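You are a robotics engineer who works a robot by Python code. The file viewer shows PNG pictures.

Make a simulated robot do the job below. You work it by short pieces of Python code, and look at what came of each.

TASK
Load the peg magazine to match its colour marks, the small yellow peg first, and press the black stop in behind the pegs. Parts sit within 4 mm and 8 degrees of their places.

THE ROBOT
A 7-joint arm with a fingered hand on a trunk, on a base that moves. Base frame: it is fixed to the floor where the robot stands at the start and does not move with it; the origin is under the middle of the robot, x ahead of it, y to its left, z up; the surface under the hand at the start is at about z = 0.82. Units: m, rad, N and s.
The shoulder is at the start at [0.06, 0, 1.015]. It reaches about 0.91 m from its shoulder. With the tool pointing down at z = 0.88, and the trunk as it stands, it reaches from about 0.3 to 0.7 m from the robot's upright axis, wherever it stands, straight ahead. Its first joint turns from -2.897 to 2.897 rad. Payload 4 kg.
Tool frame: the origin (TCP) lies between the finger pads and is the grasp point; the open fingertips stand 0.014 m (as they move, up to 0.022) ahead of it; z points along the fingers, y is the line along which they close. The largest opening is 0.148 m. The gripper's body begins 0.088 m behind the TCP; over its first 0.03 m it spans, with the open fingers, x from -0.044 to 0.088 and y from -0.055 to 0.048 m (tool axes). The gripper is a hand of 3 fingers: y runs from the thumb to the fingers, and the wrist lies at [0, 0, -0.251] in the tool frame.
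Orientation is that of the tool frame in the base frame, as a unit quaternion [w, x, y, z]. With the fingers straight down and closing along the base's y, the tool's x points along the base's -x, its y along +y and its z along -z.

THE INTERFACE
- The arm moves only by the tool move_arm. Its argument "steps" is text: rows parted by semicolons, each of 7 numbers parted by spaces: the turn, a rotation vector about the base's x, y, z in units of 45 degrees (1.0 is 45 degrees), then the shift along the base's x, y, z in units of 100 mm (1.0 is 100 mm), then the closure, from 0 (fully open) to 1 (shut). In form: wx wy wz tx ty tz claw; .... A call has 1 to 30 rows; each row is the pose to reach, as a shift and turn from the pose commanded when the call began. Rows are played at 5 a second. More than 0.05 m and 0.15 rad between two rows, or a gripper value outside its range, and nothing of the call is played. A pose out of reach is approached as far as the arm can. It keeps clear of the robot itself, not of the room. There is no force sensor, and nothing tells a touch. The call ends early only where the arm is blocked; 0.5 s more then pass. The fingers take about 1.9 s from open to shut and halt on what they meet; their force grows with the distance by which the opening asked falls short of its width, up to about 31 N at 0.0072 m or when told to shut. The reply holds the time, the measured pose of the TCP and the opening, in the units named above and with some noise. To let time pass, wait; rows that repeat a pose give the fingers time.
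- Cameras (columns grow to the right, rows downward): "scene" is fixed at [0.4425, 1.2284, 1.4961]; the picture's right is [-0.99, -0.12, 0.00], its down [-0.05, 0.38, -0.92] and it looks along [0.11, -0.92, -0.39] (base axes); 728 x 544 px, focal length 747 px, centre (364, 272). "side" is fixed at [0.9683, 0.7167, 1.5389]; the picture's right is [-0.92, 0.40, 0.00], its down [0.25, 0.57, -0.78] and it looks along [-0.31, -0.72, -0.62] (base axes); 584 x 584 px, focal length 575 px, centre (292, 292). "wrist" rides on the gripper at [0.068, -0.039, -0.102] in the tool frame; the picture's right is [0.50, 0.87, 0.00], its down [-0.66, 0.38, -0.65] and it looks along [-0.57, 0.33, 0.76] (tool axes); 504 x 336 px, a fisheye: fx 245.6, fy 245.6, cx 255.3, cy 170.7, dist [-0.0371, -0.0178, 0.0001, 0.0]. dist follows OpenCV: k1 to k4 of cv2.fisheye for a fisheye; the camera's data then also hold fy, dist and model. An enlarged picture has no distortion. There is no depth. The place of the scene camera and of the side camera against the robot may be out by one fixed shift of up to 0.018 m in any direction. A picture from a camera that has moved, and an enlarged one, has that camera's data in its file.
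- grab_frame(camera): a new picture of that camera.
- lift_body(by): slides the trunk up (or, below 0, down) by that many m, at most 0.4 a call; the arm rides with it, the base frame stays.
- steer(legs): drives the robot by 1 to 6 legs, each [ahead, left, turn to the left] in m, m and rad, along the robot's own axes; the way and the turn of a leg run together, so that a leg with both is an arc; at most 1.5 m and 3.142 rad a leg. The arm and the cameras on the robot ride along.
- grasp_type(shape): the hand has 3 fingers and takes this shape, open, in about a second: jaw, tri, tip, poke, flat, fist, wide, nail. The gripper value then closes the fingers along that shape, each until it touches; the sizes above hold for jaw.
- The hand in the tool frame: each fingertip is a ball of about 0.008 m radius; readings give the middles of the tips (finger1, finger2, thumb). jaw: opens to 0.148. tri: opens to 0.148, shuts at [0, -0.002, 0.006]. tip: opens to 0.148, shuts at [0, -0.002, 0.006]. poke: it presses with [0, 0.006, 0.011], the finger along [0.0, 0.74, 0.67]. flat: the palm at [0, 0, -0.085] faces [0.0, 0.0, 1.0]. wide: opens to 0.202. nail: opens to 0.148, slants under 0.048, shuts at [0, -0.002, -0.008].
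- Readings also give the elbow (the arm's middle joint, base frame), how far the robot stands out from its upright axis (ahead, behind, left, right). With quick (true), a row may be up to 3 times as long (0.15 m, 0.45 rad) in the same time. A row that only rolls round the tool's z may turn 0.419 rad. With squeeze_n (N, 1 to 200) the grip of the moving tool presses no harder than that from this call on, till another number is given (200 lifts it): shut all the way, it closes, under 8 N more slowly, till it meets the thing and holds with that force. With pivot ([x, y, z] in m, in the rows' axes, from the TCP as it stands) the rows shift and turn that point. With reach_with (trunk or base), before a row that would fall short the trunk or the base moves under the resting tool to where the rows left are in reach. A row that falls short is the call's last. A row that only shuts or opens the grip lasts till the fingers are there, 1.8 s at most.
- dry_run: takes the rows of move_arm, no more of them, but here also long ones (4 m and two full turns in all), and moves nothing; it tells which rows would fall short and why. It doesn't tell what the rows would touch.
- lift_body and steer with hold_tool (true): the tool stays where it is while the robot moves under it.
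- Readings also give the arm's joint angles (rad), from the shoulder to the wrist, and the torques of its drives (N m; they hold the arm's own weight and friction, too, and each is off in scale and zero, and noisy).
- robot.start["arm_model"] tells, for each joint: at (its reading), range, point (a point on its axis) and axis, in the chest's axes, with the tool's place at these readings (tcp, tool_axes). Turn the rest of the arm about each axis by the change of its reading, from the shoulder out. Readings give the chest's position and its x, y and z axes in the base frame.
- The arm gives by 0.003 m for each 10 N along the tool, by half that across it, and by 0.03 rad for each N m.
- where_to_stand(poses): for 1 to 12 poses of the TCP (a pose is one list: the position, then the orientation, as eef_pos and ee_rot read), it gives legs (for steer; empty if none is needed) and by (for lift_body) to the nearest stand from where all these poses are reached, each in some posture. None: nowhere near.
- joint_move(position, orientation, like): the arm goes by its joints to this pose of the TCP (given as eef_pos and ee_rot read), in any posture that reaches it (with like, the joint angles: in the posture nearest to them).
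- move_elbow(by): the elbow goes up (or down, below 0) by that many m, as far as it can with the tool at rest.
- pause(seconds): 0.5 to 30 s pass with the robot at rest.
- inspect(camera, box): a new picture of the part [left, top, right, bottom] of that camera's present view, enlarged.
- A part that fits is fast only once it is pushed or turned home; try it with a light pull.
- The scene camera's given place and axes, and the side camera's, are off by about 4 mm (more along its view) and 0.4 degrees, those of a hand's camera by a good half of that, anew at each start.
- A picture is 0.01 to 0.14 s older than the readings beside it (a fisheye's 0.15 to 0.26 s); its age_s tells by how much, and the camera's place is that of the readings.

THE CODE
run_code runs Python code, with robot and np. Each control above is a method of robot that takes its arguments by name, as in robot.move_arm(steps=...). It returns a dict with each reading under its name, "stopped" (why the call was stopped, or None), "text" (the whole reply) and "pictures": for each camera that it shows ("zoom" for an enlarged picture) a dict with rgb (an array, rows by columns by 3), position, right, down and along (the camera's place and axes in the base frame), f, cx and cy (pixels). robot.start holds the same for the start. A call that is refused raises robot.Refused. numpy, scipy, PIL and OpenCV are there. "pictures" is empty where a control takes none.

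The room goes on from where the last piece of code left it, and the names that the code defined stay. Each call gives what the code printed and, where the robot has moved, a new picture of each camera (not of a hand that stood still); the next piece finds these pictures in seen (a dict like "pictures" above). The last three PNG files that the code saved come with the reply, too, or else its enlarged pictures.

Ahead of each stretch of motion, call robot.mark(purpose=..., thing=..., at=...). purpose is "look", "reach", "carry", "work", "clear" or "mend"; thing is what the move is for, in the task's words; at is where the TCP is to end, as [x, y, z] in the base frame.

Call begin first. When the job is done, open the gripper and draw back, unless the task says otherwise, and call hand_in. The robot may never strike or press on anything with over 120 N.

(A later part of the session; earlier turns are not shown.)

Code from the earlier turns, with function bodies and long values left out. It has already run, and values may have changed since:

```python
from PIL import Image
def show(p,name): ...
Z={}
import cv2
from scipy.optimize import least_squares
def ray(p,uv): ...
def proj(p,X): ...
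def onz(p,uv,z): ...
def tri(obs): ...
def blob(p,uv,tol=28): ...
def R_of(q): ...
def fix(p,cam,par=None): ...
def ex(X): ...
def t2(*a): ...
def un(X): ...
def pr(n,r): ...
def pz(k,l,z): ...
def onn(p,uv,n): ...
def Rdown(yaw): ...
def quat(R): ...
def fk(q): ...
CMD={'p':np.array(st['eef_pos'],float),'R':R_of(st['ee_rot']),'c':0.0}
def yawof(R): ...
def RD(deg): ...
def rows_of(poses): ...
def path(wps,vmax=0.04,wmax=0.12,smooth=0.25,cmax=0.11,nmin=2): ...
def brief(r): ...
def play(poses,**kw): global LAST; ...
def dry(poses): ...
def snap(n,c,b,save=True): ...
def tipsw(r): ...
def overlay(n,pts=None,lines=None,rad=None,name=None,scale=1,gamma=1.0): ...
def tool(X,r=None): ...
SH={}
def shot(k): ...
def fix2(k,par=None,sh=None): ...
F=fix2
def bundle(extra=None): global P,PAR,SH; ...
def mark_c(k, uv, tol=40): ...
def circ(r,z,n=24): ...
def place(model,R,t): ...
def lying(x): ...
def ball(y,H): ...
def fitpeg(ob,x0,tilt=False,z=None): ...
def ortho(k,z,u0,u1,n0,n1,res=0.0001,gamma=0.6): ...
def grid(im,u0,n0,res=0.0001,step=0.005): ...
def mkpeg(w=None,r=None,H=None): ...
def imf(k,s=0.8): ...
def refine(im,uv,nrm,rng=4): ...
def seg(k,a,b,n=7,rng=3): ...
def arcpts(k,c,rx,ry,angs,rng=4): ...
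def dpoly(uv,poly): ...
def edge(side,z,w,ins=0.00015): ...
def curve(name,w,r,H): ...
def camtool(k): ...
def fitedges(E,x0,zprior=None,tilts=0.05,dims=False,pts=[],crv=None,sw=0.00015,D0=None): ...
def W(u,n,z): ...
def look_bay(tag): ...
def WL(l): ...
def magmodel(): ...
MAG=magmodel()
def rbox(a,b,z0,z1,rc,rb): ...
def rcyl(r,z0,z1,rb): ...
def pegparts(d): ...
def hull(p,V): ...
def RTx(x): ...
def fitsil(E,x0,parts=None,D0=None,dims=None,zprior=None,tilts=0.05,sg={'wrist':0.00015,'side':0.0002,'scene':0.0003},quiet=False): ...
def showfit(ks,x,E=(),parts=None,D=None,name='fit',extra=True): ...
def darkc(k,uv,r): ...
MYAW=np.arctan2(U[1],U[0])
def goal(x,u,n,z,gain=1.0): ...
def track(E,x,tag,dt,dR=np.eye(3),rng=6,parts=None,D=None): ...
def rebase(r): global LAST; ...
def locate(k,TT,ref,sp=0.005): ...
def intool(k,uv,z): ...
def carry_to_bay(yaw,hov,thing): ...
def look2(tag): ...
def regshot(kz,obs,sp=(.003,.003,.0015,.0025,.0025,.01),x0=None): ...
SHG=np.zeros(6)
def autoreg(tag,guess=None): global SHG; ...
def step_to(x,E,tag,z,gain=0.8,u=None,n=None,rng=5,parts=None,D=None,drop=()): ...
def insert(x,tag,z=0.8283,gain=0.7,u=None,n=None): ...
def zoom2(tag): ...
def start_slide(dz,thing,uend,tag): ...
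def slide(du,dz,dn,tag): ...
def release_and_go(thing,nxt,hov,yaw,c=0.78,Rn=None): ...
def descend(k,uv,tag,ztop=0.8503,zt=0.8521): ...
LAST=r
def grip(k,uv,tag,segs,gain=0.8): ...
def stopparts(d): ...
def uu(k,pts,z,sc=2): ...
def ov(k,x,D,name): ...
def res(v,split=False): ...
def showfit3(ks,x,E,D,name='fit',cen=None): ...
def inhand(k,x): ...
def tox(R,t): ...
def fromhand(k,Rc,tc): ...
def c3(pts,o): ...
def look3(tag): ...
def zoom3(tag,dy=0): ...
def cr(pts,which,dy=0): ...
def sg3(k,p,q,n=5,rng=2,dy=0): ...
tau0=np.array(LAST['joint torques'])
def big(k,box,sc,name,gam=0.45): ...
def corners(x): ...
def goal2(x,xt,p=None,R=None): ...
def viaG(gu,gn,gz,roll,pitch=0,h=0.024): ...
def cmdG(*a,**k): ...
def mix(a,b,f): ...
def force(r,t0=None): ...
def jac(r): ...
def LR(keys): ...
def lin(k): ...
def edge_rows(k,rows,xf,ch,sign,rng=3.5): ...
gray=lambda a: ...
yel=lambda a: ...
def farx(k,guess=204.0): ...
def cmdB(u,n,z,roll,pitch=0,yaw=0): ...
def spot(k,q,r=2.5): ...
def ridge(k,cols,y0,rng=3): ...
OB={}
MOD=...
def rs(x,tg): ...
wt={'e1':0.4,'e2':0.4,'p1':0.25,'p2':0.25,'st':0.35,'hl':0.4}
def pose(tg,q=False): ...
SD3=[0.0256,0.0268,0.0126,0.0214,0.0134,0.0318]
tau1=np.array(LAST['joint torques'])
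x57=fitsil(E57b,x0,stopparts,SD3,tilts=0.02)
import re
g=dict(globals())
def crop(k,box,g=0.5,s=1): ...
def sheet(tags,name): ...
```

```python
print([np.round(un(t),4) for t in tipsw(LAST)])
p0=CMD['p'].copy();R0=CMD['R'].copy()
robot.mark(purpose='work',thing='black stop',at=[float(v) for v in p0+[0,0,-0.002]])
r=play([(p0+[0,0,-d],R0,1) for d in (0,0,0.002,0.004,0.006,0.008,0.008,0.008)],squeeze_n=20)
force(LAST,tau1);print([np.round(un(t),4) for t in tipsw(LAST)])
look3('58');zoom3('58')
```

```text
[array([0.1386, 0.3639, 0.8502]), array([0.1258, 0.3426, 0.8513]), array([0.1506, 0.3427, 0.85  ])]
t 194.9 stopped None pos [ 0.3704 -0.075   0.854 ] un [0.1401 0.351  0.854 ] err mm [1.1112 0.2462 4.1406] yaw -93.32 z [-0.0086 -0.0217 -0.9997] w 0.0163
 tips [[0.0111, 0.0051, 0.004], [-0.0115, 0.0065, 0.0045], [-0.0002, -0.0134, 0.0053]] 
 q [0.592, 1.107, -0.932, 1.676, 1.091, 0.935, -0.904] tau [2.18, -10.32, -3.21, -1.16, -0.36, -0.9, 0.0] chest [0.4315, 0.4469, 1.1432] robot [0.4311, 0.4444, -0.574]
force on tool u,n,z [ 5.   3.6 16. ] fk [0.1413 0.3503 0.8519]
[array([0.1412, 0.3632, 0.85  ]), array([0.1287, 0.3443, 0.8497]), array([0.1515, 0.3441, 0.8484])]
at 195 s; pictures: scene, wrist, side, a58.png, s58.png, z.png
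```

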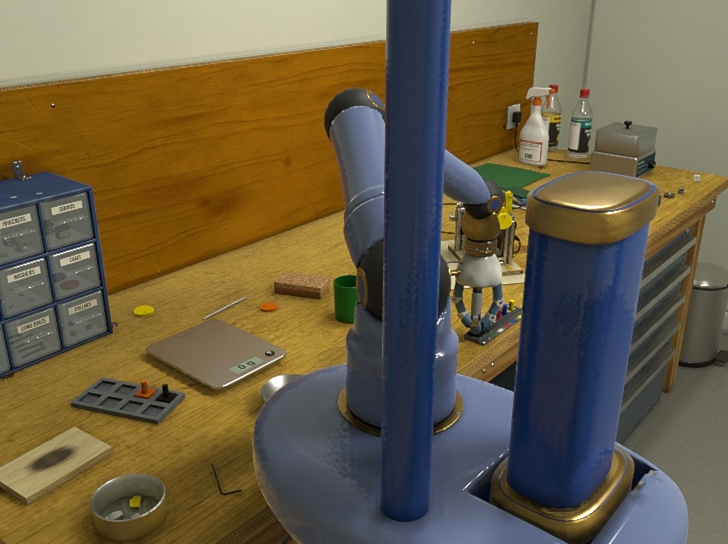

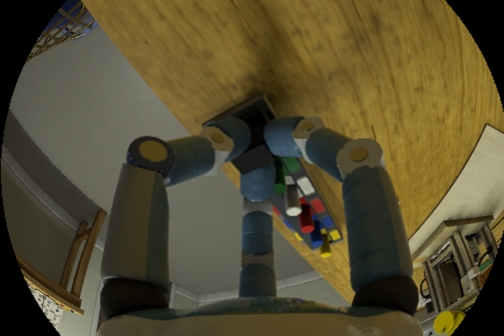

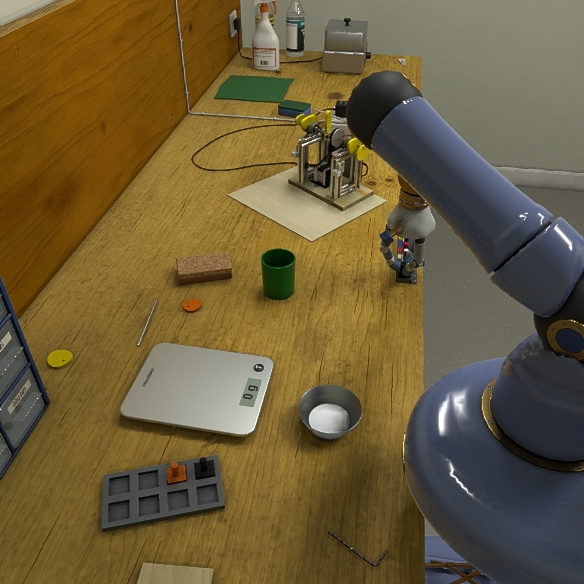

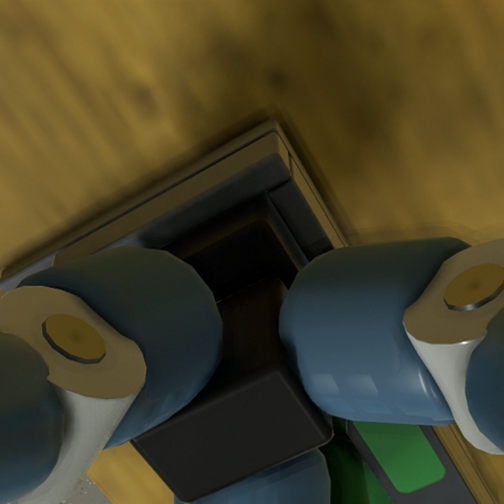

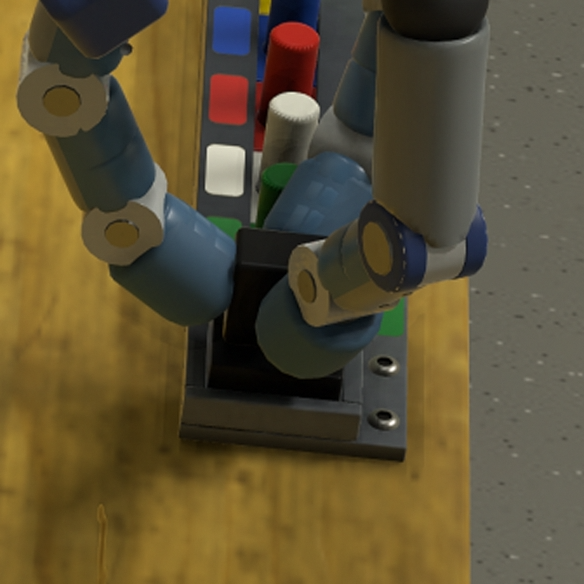

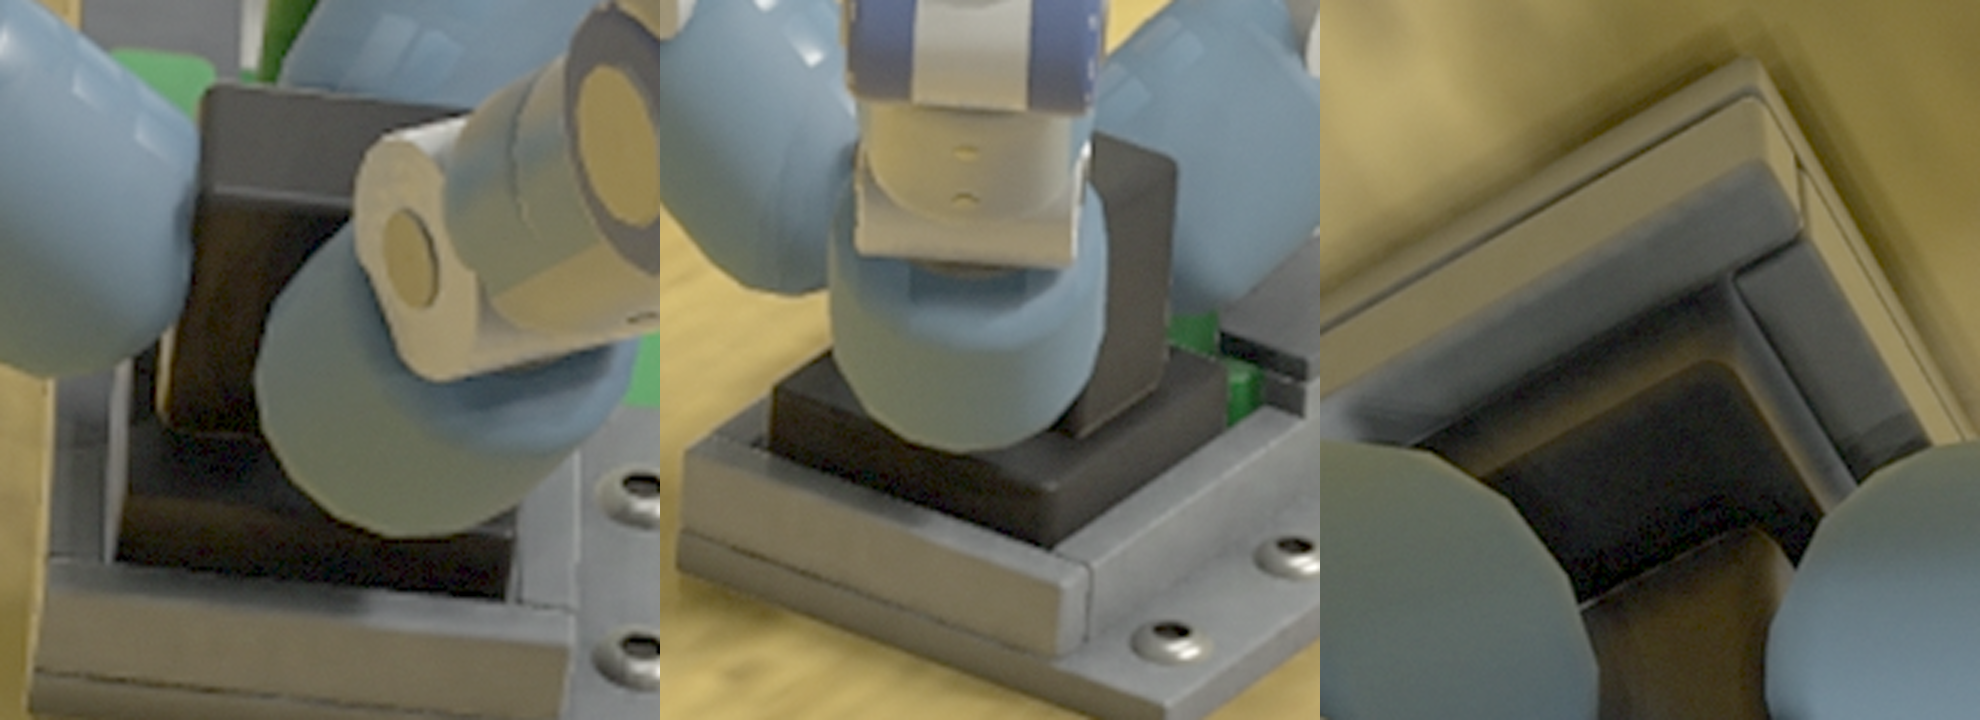

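```python
robot.mark(purpose='work',thing='black stop',at=[float(v) for v in p0+[0,0,0.002]])
r=play([(p0+[0,0,d],R0,1) for d in (-0.005,-0.002,0.001,0.0025,0.0025)])
force(LAST,tau1);print([np.round(un(t),4) for t in tipsw(LAST)])
look3('59');zoom3('59')
```

```text
t 196.0 stopped None pos [ 0.3687 -0.0749  0.8588] un [0.1393 0.3495 0.8588] err mm [-0.5888  0.3462 -1.5594] yaw -93.20 z [-0.0066 -0.0198 -0.9998] w 0.0158
 tips [[0.0109, 0.0064, 0.005], [-0.0129, 0.0069, 0.0053], [-0.0002, -0.0134, 0.0053]] 
 q [0.592, 1.094, -0.939, 1.677, 1.079, 0.942, -0.901] tau [0.96, -16.83, -5.32, -3.08, -0.24, -0.07, -0.01] chest [0.4314, 0.4441, 1.144] robot [0.4309, 0.4443, -0.574]
force on tool u,n,z [1.5 1.7 0.3] fk [0.1378 0.3502 0.859 ]
[array([0.1391, 0.3622, 0.8539]), array([0.1268, 0.3418, 0.8537]), array([0.1507, 0.3427, 0.8532])]
at 196 s; pictures: scene, wrist, side, a59.png, s59.png, z.png
```

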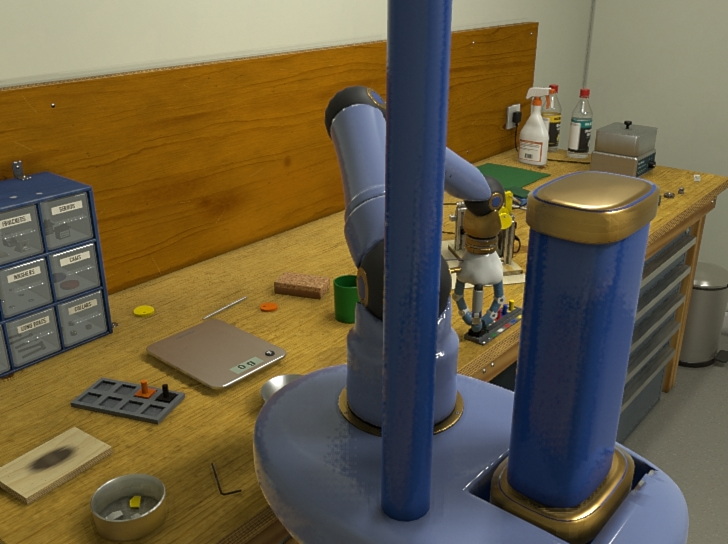

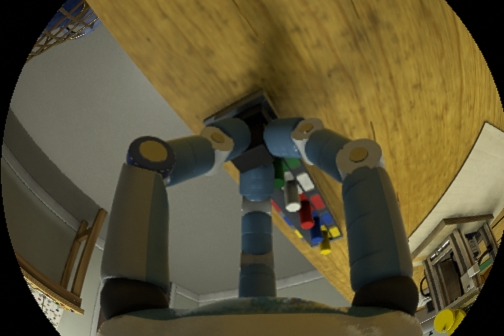

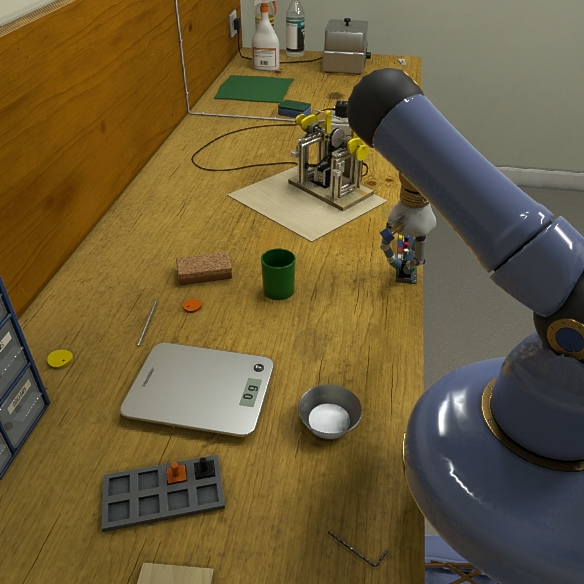

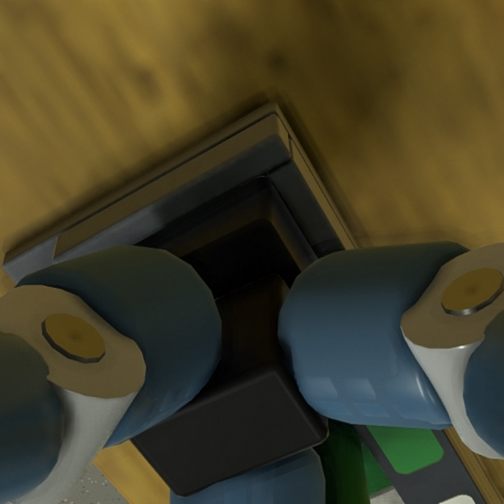

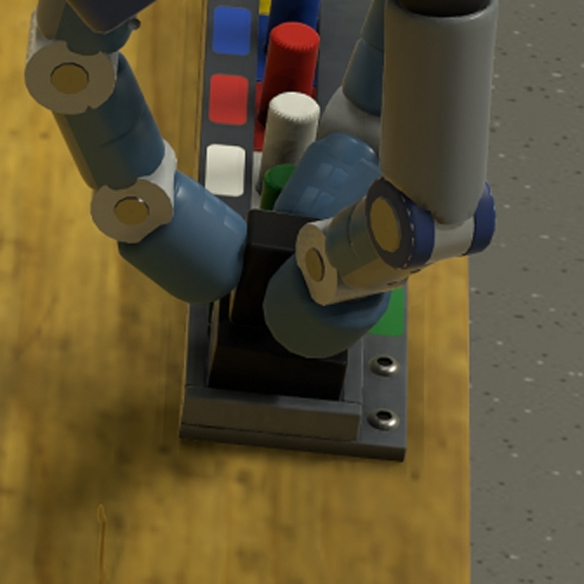

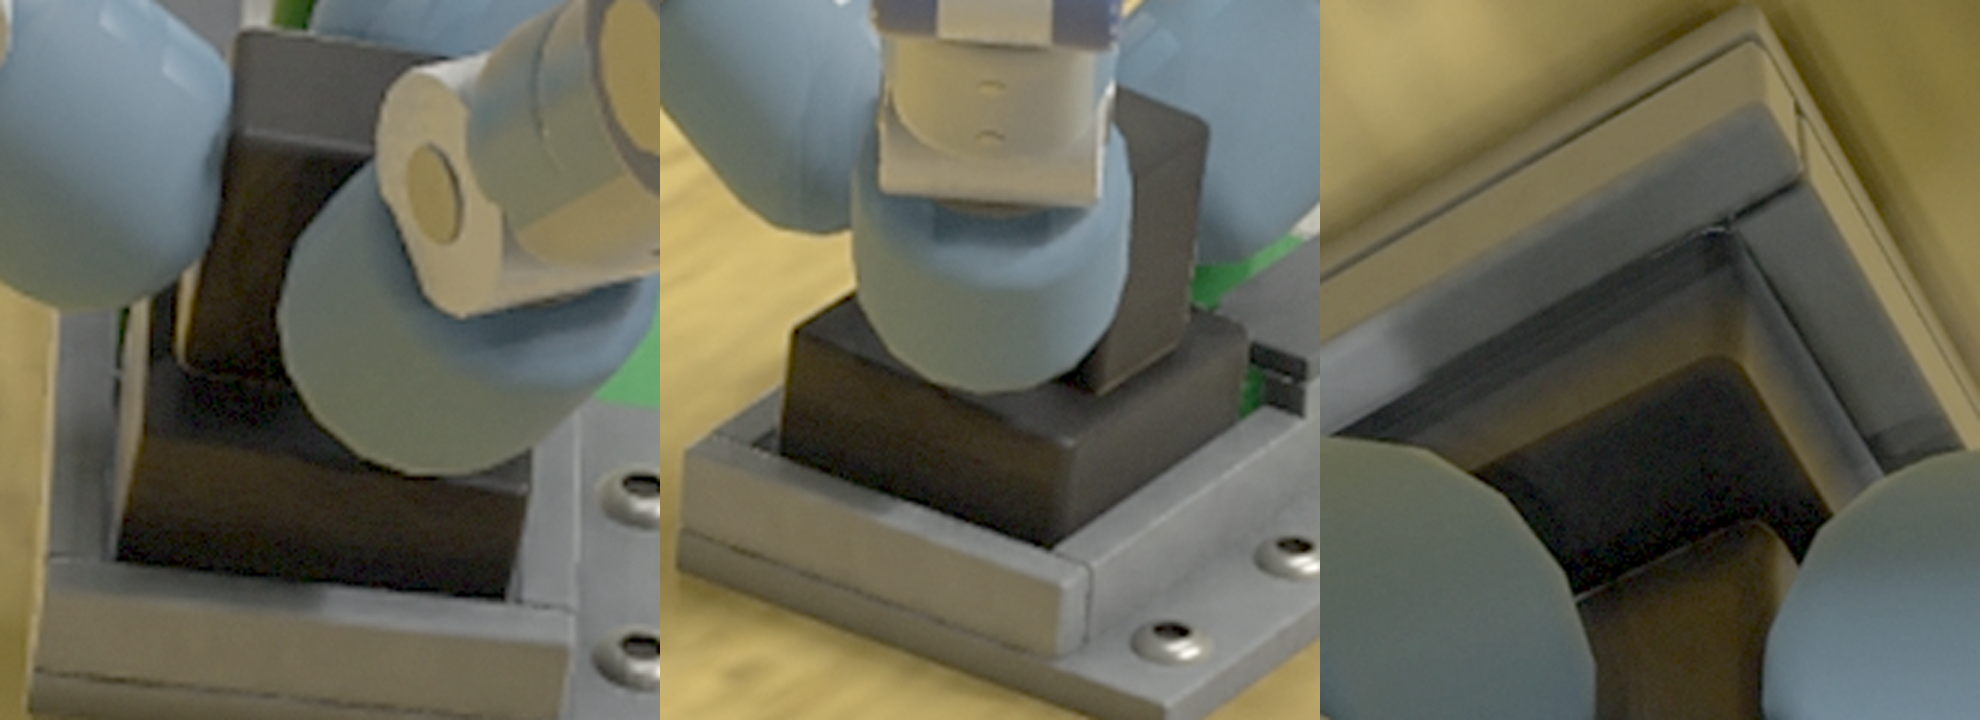

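```python
print({k:np.round(un(v),4) for k,v in P.items() if k.startswith('m')})
E59=[('c59','b',sg3('c59',(790,345),(782,440))),('c59','b',sg3('c59',(1248,335),(1241,405))),('c59','b',sg3('c59',(803,322),(848,297))),
('c59','s',sg3('c59',(1208,135),(1198,250))),('c59','s',sg3('c59',(1130,93),(1195,115))),
('s59','s',sg3('s59',(250,29),(310,35))),('s59','b',sg3('s59',(143,420),(120,530))),('s59','b',sg3('s59',(526,500),(510,585)))]
x59=fitsil(E59,x57,stopparts,SD3,tilts=0.1)
showfit3(['s59','c59'],x59,E59,SD3)
```

```text
{'m0': array([0.0072, 0.3598, 0.8367]), 'm1': array([0.0331, 0.3597, 0.8367]), 'm10': array([0.131 , 0.3252, 0.8252]), 'm11': array([0.1491, 0.3252, 0.8252]), 'm2': array([0.0593, 0.3595, 0.8366]), 'm3': array([0.0853, 0.3595, 0.8366]), 'm4': array([0.1111, 0.3594, 0.8366]), 'm5': array([0.0067, 0.325 , 0.8243]), 'm6': array([0.0329, 0.3253, 0.8243]), 'm7': array([0.059 , 0.3252, 0.8243]), 'm8': array([0.085 , 0.3245, 0.8243]), 'm9': array([0.1112, 0.3254, 0.8242])}
un mm [138.789  346.2188 827.4408] yaw-mag -93.03 tilt about u,n [-0.0569  4.6861] dims [] rms 0.72
  res [('c59', 'b', 0.22, 0.06), ('c59', 'b', 0.21, 0.12), ('c59', 'b', -0.1, 0.18), ('c59', 's', -0.08, 0.07), ('c59', 's', -0.14, 0.05), ('s59', 's', 0.1, 0.15), ('s59', 'b', 0.02, 0.17), ('s59', 'b', 0.03, 0.15)]
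at 196 s; pictures: fit.png
```

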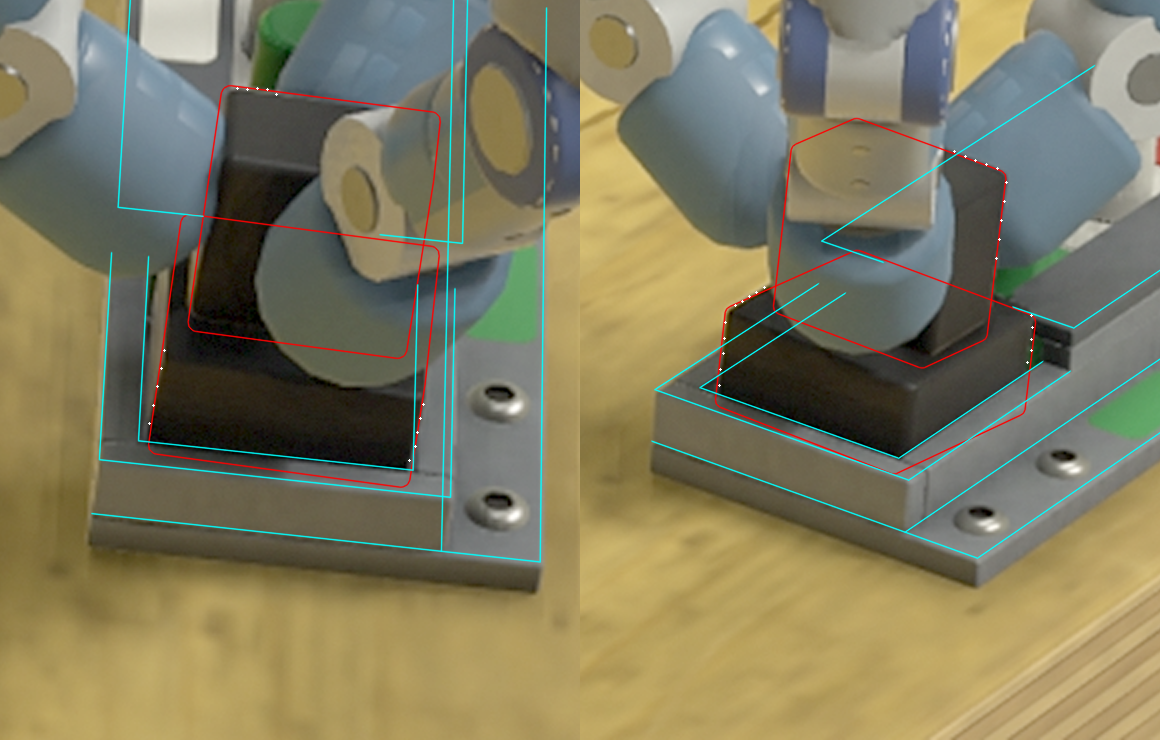

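```python
xa=x59.copy();xa[3]=MYAW+np.radians(-91.5);xa[5]=np.radians(3.5)
BASE=(xa,CMD['p'].copy(),CMD['R'].copy())
w1=(CMD['p']+[0,0,0.014],CMD['R'],1,0.012)
w2=cmdB(0.1378,0.3473,0.8425,3.0,0,0)
w3=cmdB(0.1378,0.3473,0.8335,3.0,0,0)
poses=path([w1,w2,w3+(0.008,)],wmax=0.135,smooth=0.15)
for p,R,c in poses:
    dR=R@BASE[2].T;t=p+dR@(xa[:3]-BASE[1]);print(np.round(un(t)*1000,1),'%.1f'%yawof(R),np.round(R[:,2],3))
print(MOD,list(OB.keys()));print(OB[list(OB.keys())[-1]],wt)
```

```text
[138.8 346.2 832.1] -93.5 [-0.012 -0.019 -1.   ]
[138.7 346.2 840.4] -91.6 [-0.012 -0.02  -1.   ]
[138.4 346.  841.5] -84.9 [-0.009 -0.021 -1.   ]
[138.1 345.9 841.6] -77.5 [-0.006 -0.023 -1.   ]
[137.8 345.9 841.7] -70.1 [-0.003 -0.025 -1.   ]
[137.6 345.9 841.8] -62.7 [ 0.001 -0.025 -1.   ]
[137.4 345.9 841.9] -55.3 [ 0.004 -0.026 -1.   ]
[137.3 346.  842. ] -47.9 [ 0.008 -0.026 -1.   ]
[137.2 346.2 842. ] -40.5 [ 0.011 -0.025 -1.   ]
[137.2 346.4 842.1] -33.1 [ 0.015 -0.025 -1.   ]
[137.2 346.6 842.2] -25.7 [ 0.018 -0.023 -1.   ]
[137.3 346.8 842.3] -18.3 [ 0.021 -0.021 -1.   ]
[137.5 347.  842.4] -10.9 [ 0.024 -0.019 -1.   ]
[137.7 347.2 841.9] -4.1 [ 0.026 -0.017 -1.   ]
[137.8 347.3 836.6] -2.0 [ 0.027 -0.016 -1.   ]
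[137.8 347.3 833.5] -2.0 [ 0.027 -0.016 -1.   ]
{'e1': ('c', [[-0.0107, -0.0064, 0.0315], [0.0107, -0.0064, 0.0315]]), 'e2': ('c', [[-0.0104, -0.0067, 0.0315], [-0.0104, 0.0067, 0.0315]]), 'p1': ('c', [[0.0101, 0.0061, 0.0315]]), 'p2': ('c', [[0.0122, 0.012750000000000001, 0.0123]]), 'st': ('s', [[-0.0128, -0.01305, 0.0123], [0.0128, -0.01305, 0.0123]]), 'hl': ('s', [[0.0125, -0.01335, 0.0123], [0.0125, 0.01335, 0.0123]])} ['31', '39', '40', '36', '38', '41', '42', '45', '46', '47', '48', '49', '50', '51']
{'e1': array([[228.5273, 245.7815],
       [232.9791, 243.0939],
       [237.4243, 240.3964],
       [241.7255, 237.4812],
       [246.0185, 234.5535],
       [250.258 , 231.545 ]]), 'e2': array([[265.3094, 230.2265],
       [268.7763, 231.2258],
       [272.1787, 232.3867],
       [275.5978, 233.5055],
       [278.9993, 234.6684],
       [282.3818, 235.8789]]), 'p1': array([256.7326, 271.9866]), 'p2': array([275.5509, 360.6388]), 'st': array([[208.6366, 319.    ],
       [208.5777, 320.    ],
       [208.5372, 321.    ],
       [208.5157, 322.    ],
       [208.504 , 323.    ],
       [208.4886, 324.    ],
       [208.4611, 325.    ],
       [208.4291, 326.    ],
       [208.3954, 327.    ],
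       [208.3661, 328.    ],
       [208.3485, 329.    ],
       [208.3322, 330.    ],
       [208.3174, 331.    ],
       [208.2988, 332.    ],
       [208.2575, 333.    ],
       [208.2065, 334.    ],
       [208.1718, 335.    ],
       [208.1531, 336.    ],
       [208.1464, 337.    ],
       [208.1369, 338.    ],
       [208.1019, 339.    ],
       [208.0465, 340.    ]]), 'hl': array([[215.  , 344.35],
       [217.  , 344.4 ],
       [219.  , 344.4 ],
       [221.  , 344.45],
       [223.  , 344.6 ]])} {'e1': 0.4, 'e2': 0.4, 'p1': 0.25, 'p2': 0.25, 'st': 0.35, 'hl': 0.4}
at 196 s; pictures: none, as the robot has not moved
```

```python
robot.mark(purpose='mend',thing='black stop',at=[float(v) for v in w3[0]])
r=play(poses,squeeze_n=6)
force(LAST,tau0);print([np.round(un(t),4) for t in tipsw(LAST)])
look3('60');zoom3('60')
try: autoreg('60')
except Exception as e: print(e)
```

```text
t 199.5 stopped None pos [ 0.3674 -0.0713  0.8643] un [0.1416 0.3464 0.8643] err mm [-0.0253 -0.149  -2.1142] yaw -2.02 z [ 0.0238 -0.0132 -0.9996] w 0.0158
 tips [[0.0117, 0.0072, 0.0063], [-0.0129, 0.0069, 0.0053], [-0.0001, -0.0154, 0.0051]] 
 q [0.768, 0.941, -0.675, 1.679, 0.808, 0.819, -2.365] tau [-0.1, -17.58, -3.22, -3.71, 0.07, 0.02, 0.05] chest [0.4313, 0.4442, 1.1439] robot [0.431, 0.4443, -0.574]
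force on tool u,n,z [-0.4  0.5 -2.1] fk [0.1425 0.3465 0.8641]
[array([0.1553, 0.3467, 0.858 ]), array([0.1341, 0.3592, 0.8593]), array([0.1335, 0.3335, 0.8588])]
shot corr [ 0.5649 -0.2777  0.118   0.0103 -0.0228 -1.1417] res [-0.1 -0.1  0.1  0.1]
9 [ 1.2 -1.3] 0.97; 8 [2.1 0.4] 0.79; 5 [ 3.3 -1.2] 0.73; shot corr [ 0.2864 -0.0123  1.3568 -0.0203  0.0583 -7.217 ] res [ 0.6 -0.6 -0.1 -0.5 -0.1  2.  -0.4 -1.1]
at 200 s; pictures: scene, wrist, side, a60.png, s60.png, z.png
```

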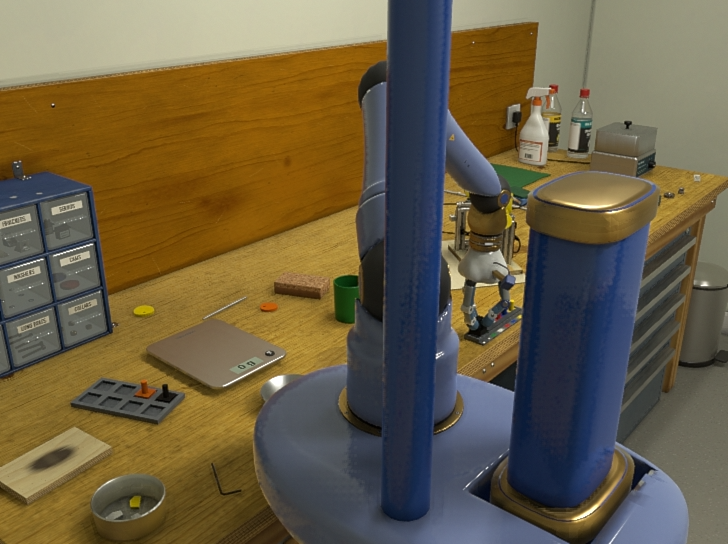

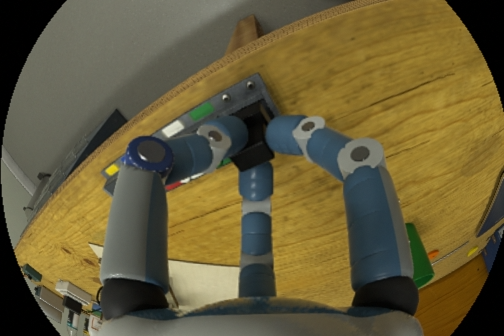

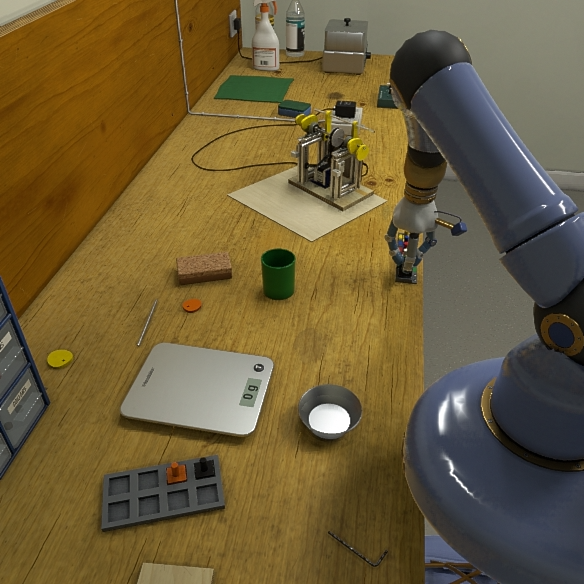

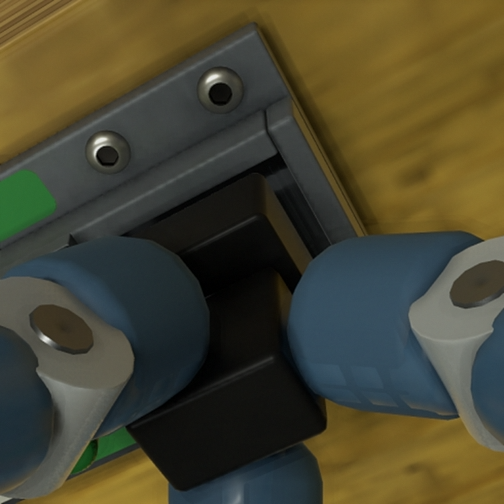

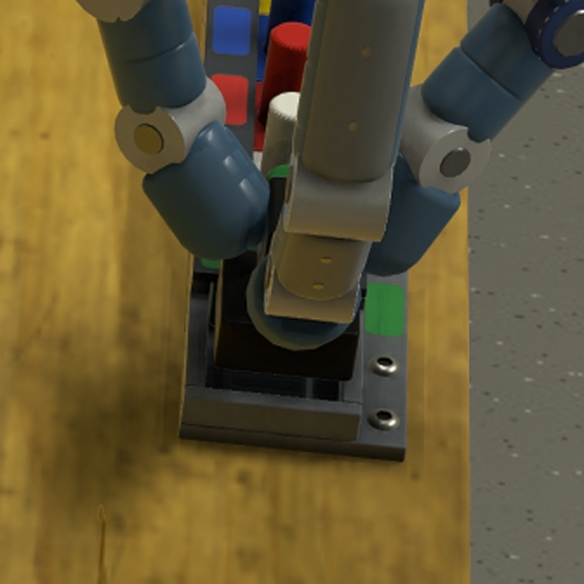

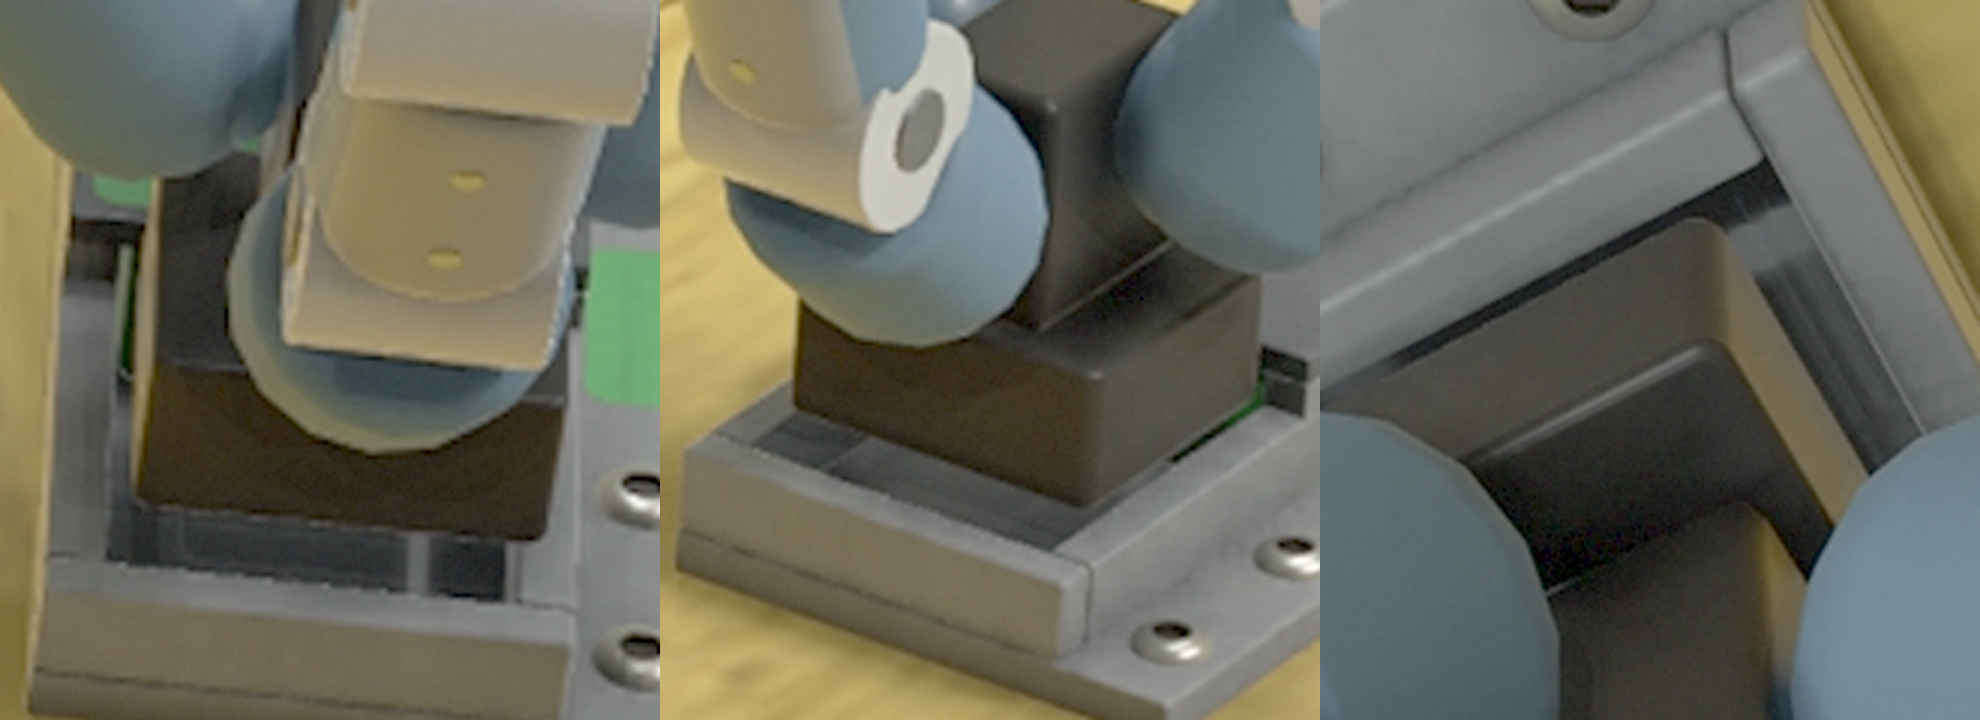

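```python
E60=[('c60','b',sg3('c60',(798,315),(795,400))),('c60','b',sg3('c60',(1260,285),(1260,370))),('c60','b',sg3('c60',(810,414),(1065,500))),('c60','b',sg3('c60',(1105,497),(1165,460))),
('s60','b',sg3('s60',(150,505),(400,528),6)),('s60','b',sg3('s60',(562,415),(547,525))),('s60','b',sg3('s60',(143,260),(135,480))),
('a60','b',sg3('a60',(1420,365),(1675,224))),('a60','b',sg3('a60',(1735,250),(1860,460)))]
x0=np.array(list(W(0.1378,0.3460,0.8335))+[MYAW,np.radians(2),0])
x60=fitsil(E60,x0,stopparts,SD3,tilts=0.1)
x60b=fitsil([e for e in E60 if e[0]!='a60'],x0,stopparts,SD3,tilts=0.1)
x60c=fitsil(E60,x0,stopparts,SD3,dims=np.array([1,1,.05,.05,.05,.05])*0.001,tilts=0.1)
showfit3(['s60','c60','a60'],x60,E60,SD3)
```

```text
un mm [137.6933 346.1559 834.3506] yaw-mag 0.43 tilt about u,n [-0.671  -1.9128] dims [] rms 1.61
  res [('c60', 'b', 0.46, 0.1), ('c60', 'b', -0.35, 0.09), ('c60', 'b', -0.19, 0.04), ('c60', 'b', -0.71, 0.37), ('s60', 'b', -0.09, 0.08), ('s60', 'b', -0.15, 0.06), ('s60', 'b', 0.13, 0.26), ('a60', 'b', 0.46, 0.1), ('a60', 'b', -0.03, 0.02)]
un mm [137.4395 345.9826 833.1143] yaw-mag 1.11 tilt about u,n [-0.2581  2.4861] dims [] rms 0.57
  res [('c60', 'b', 0.03, 0.08), ('c60', 'b', 0.07, 0.16), ('c60', 'b', -0.08, 0.05), ('c60', 'b', -0.02, 0.27), ('s60', 'b', 0.03, 0.08), ('s60', 'b', 0.05, 0.02), ('s60', 'b', 0.06, 0.17)]
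Traceback (most recent call last):
  File "code169", line 7, in <module>
    x60c=fitsil(E60,x0,stopparts,SD3,dims=np.array([1,1,.05,.05,.05,.05])*0.001,tilts=0.1)
  File "code45", line 18, in fitsil
    parts=parts or pegparts;D0=np.array(D0 if D0 is not None else PD);FF={e[0]:F(e[0]) for e in E};V0=parts(D0);nd=len(D0) if dims else 0
                                                                                                                              ^^^^
ValueError: The truth value of an array with more than one element is ambiguous. Use a.any() or a.all()
at 200 s; pictures: none, as the robot has not moved
```

```python
def regw(tag,lines,scr=None):
    global SHG
    a='a'+tag;im=imf(a,3).mean(2);obs=[]
    SH[shot(a)]=np.zeros(6)
    for i,nm in enumerate(('m10','m11')):
        uv=proj(F(a),P[nm])[0] if scr is None else scr[i];u,v=int(uv[0]),int(uv[1]);r=14
        if not(r+16<u<504-r-16 and r+16<v<504-r-16): continue
        g=cv2.GaussianBlur(im,(0,0),9)-im;w=g[v-r:v+r+1,u-r:u+r+1];j=np.unravel_index(np.argmax(w),w.shape)
        obs.append((P[nm],darkc(a,(u-r+j[1],v-r+j[0]),15)))
    def res_(s):
        SH[shot(a)]=s;q=F(a);r=[(proj(q,X)[0]-uv)/0.7 for X,uv in obs]
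        for nm,pts in lines:
            L=proj(q,np.array(MAG[nm])[[0,-1]]);d=L[1]-L[0];d/=np.linalg.norm(d);r.append((pts-L[0])@np.array([-d[1],d[0]])/0.7)
        r.append(s/np.array([.001,.001,.001,.004,.004,.006]));return np.concatenate(r)
    s=least_squares(res_,np.zeros(6),x_scale=[.001]*3+[.005]*3);SH[shot(a)]=s.x;SHG=s.x.copy();print('reg',np.round(s.x*1000,2),'res',np.round(s.fun[:-6],1))
regw('60',[('in_near',sg3('a60',(1450,333),(1745,170),5)),('in_end',sg3('a60',(1790,205),(1905,402),4))])
x60=fitsil(E60,x0,stopparts,SD3,tilts=0.1)
x60c=fitsil(E60,x0,stopparts,SD3,dims=0.001,tilts=0.1)
showfit3(['s60','c60','a60'],x60,E60,SD3)
```

```text
reg [  0.19  -1.24  -0.74   2.6   -4.12 -18.1 ] res [ 1.4  0.6  1.3 -2.8  3.9 -1.5 -1.5 -1.2 -0.3 -2.1 -1.  -0.6  0.3]
un mm [137.2884 346.1239 834.0472] yaw-mag 0.49 tilt about u,n [-0.2413 -1.7438] dims [] rms 1.35
  res [('c60', 'b', 0.28, 0.04), ('c60', 'b', -0.15, 0.09), ('c60', 'b', -0.17, 0.02), ('c60', 'b', -0.54, 0.37), ('s60', 'b', -0.09, 0.07), ('s60', 'b', -0.19, 0.03), ('s60', 'b', 0.14, 0.25), ('a60', 'b', 0.38, 0.15), ('a60', 'b', 0.02, 0.05)]
un mm [136.9568 346.2953 833.5433] yaw-mag 1.62 tilt about u,n [-1.4455  0.7343] dims [26.5637 26.2144 12.6    21.4    13.4    31.8   ] rms 1.09
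  res [('c60', 'b', -0.02, 0.07), ('c60', 'b', -0.05, 0.17), ('c60', 'b', -0.12, 0.05), ('c60', 'b', -0.42, 0.34), ('s60', 'b', -0.05, 0.08), ('s60', 'b', -0.32, 0.09), ('s60', 'b', 0.01, 0.15), ('a60', 'b', 0.27, 0.16), ('a60', 'b', 0.06, 0.12)]
at 200 s; pictures: fit.png
```

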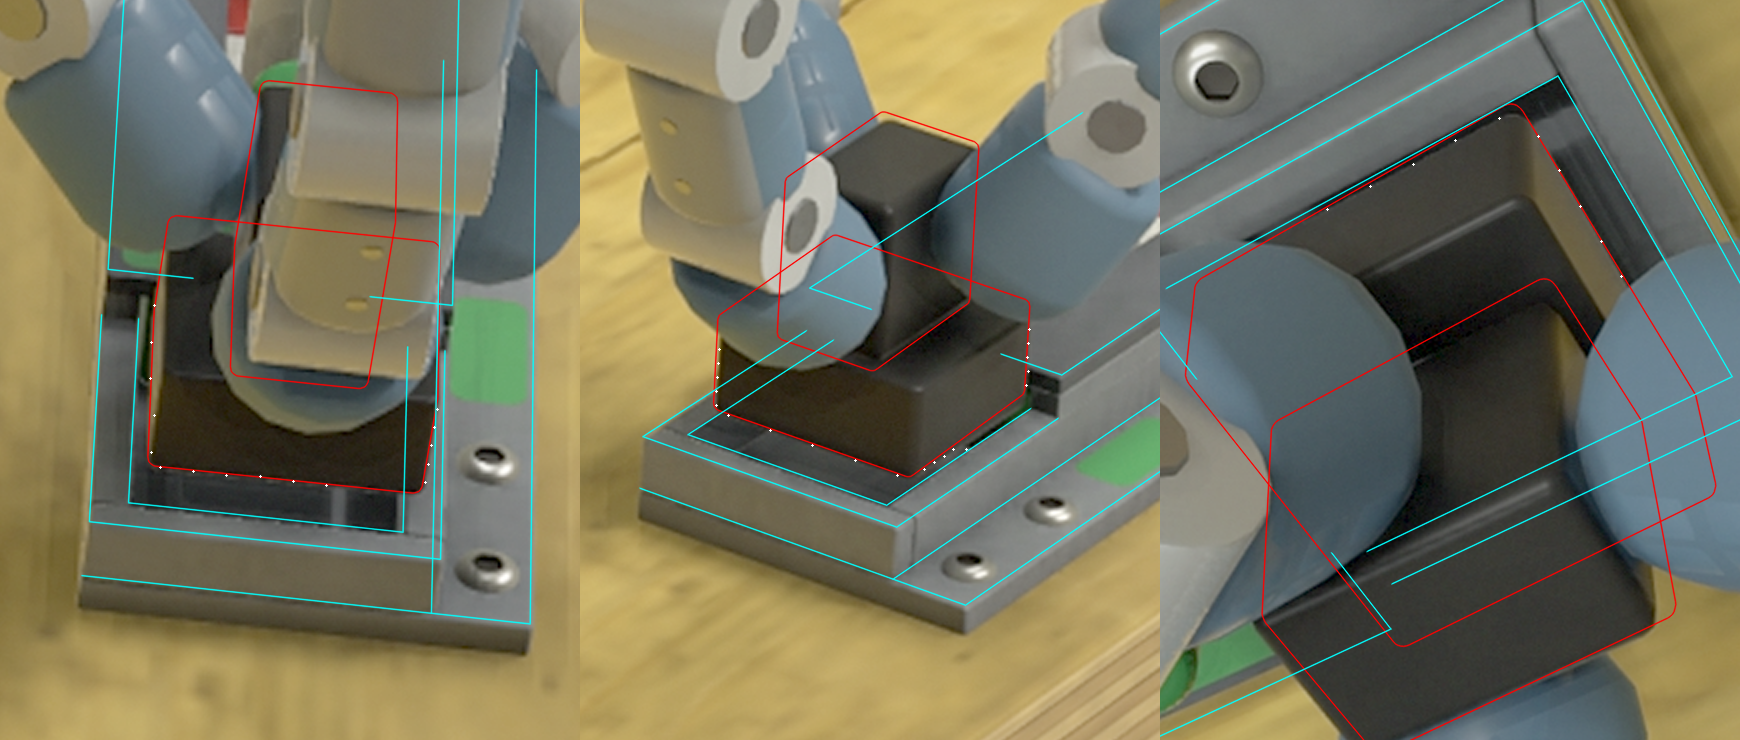

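```python
big('a60',(60,110,340,300),6,'wa',0.45)
def sgp(k,a,b,n=5,rng=2): return seg(k,a,b,n,rng)
zoom3('60',dy=-30)
```

```text
at 200 s; pictures: wa.png, z.png
```

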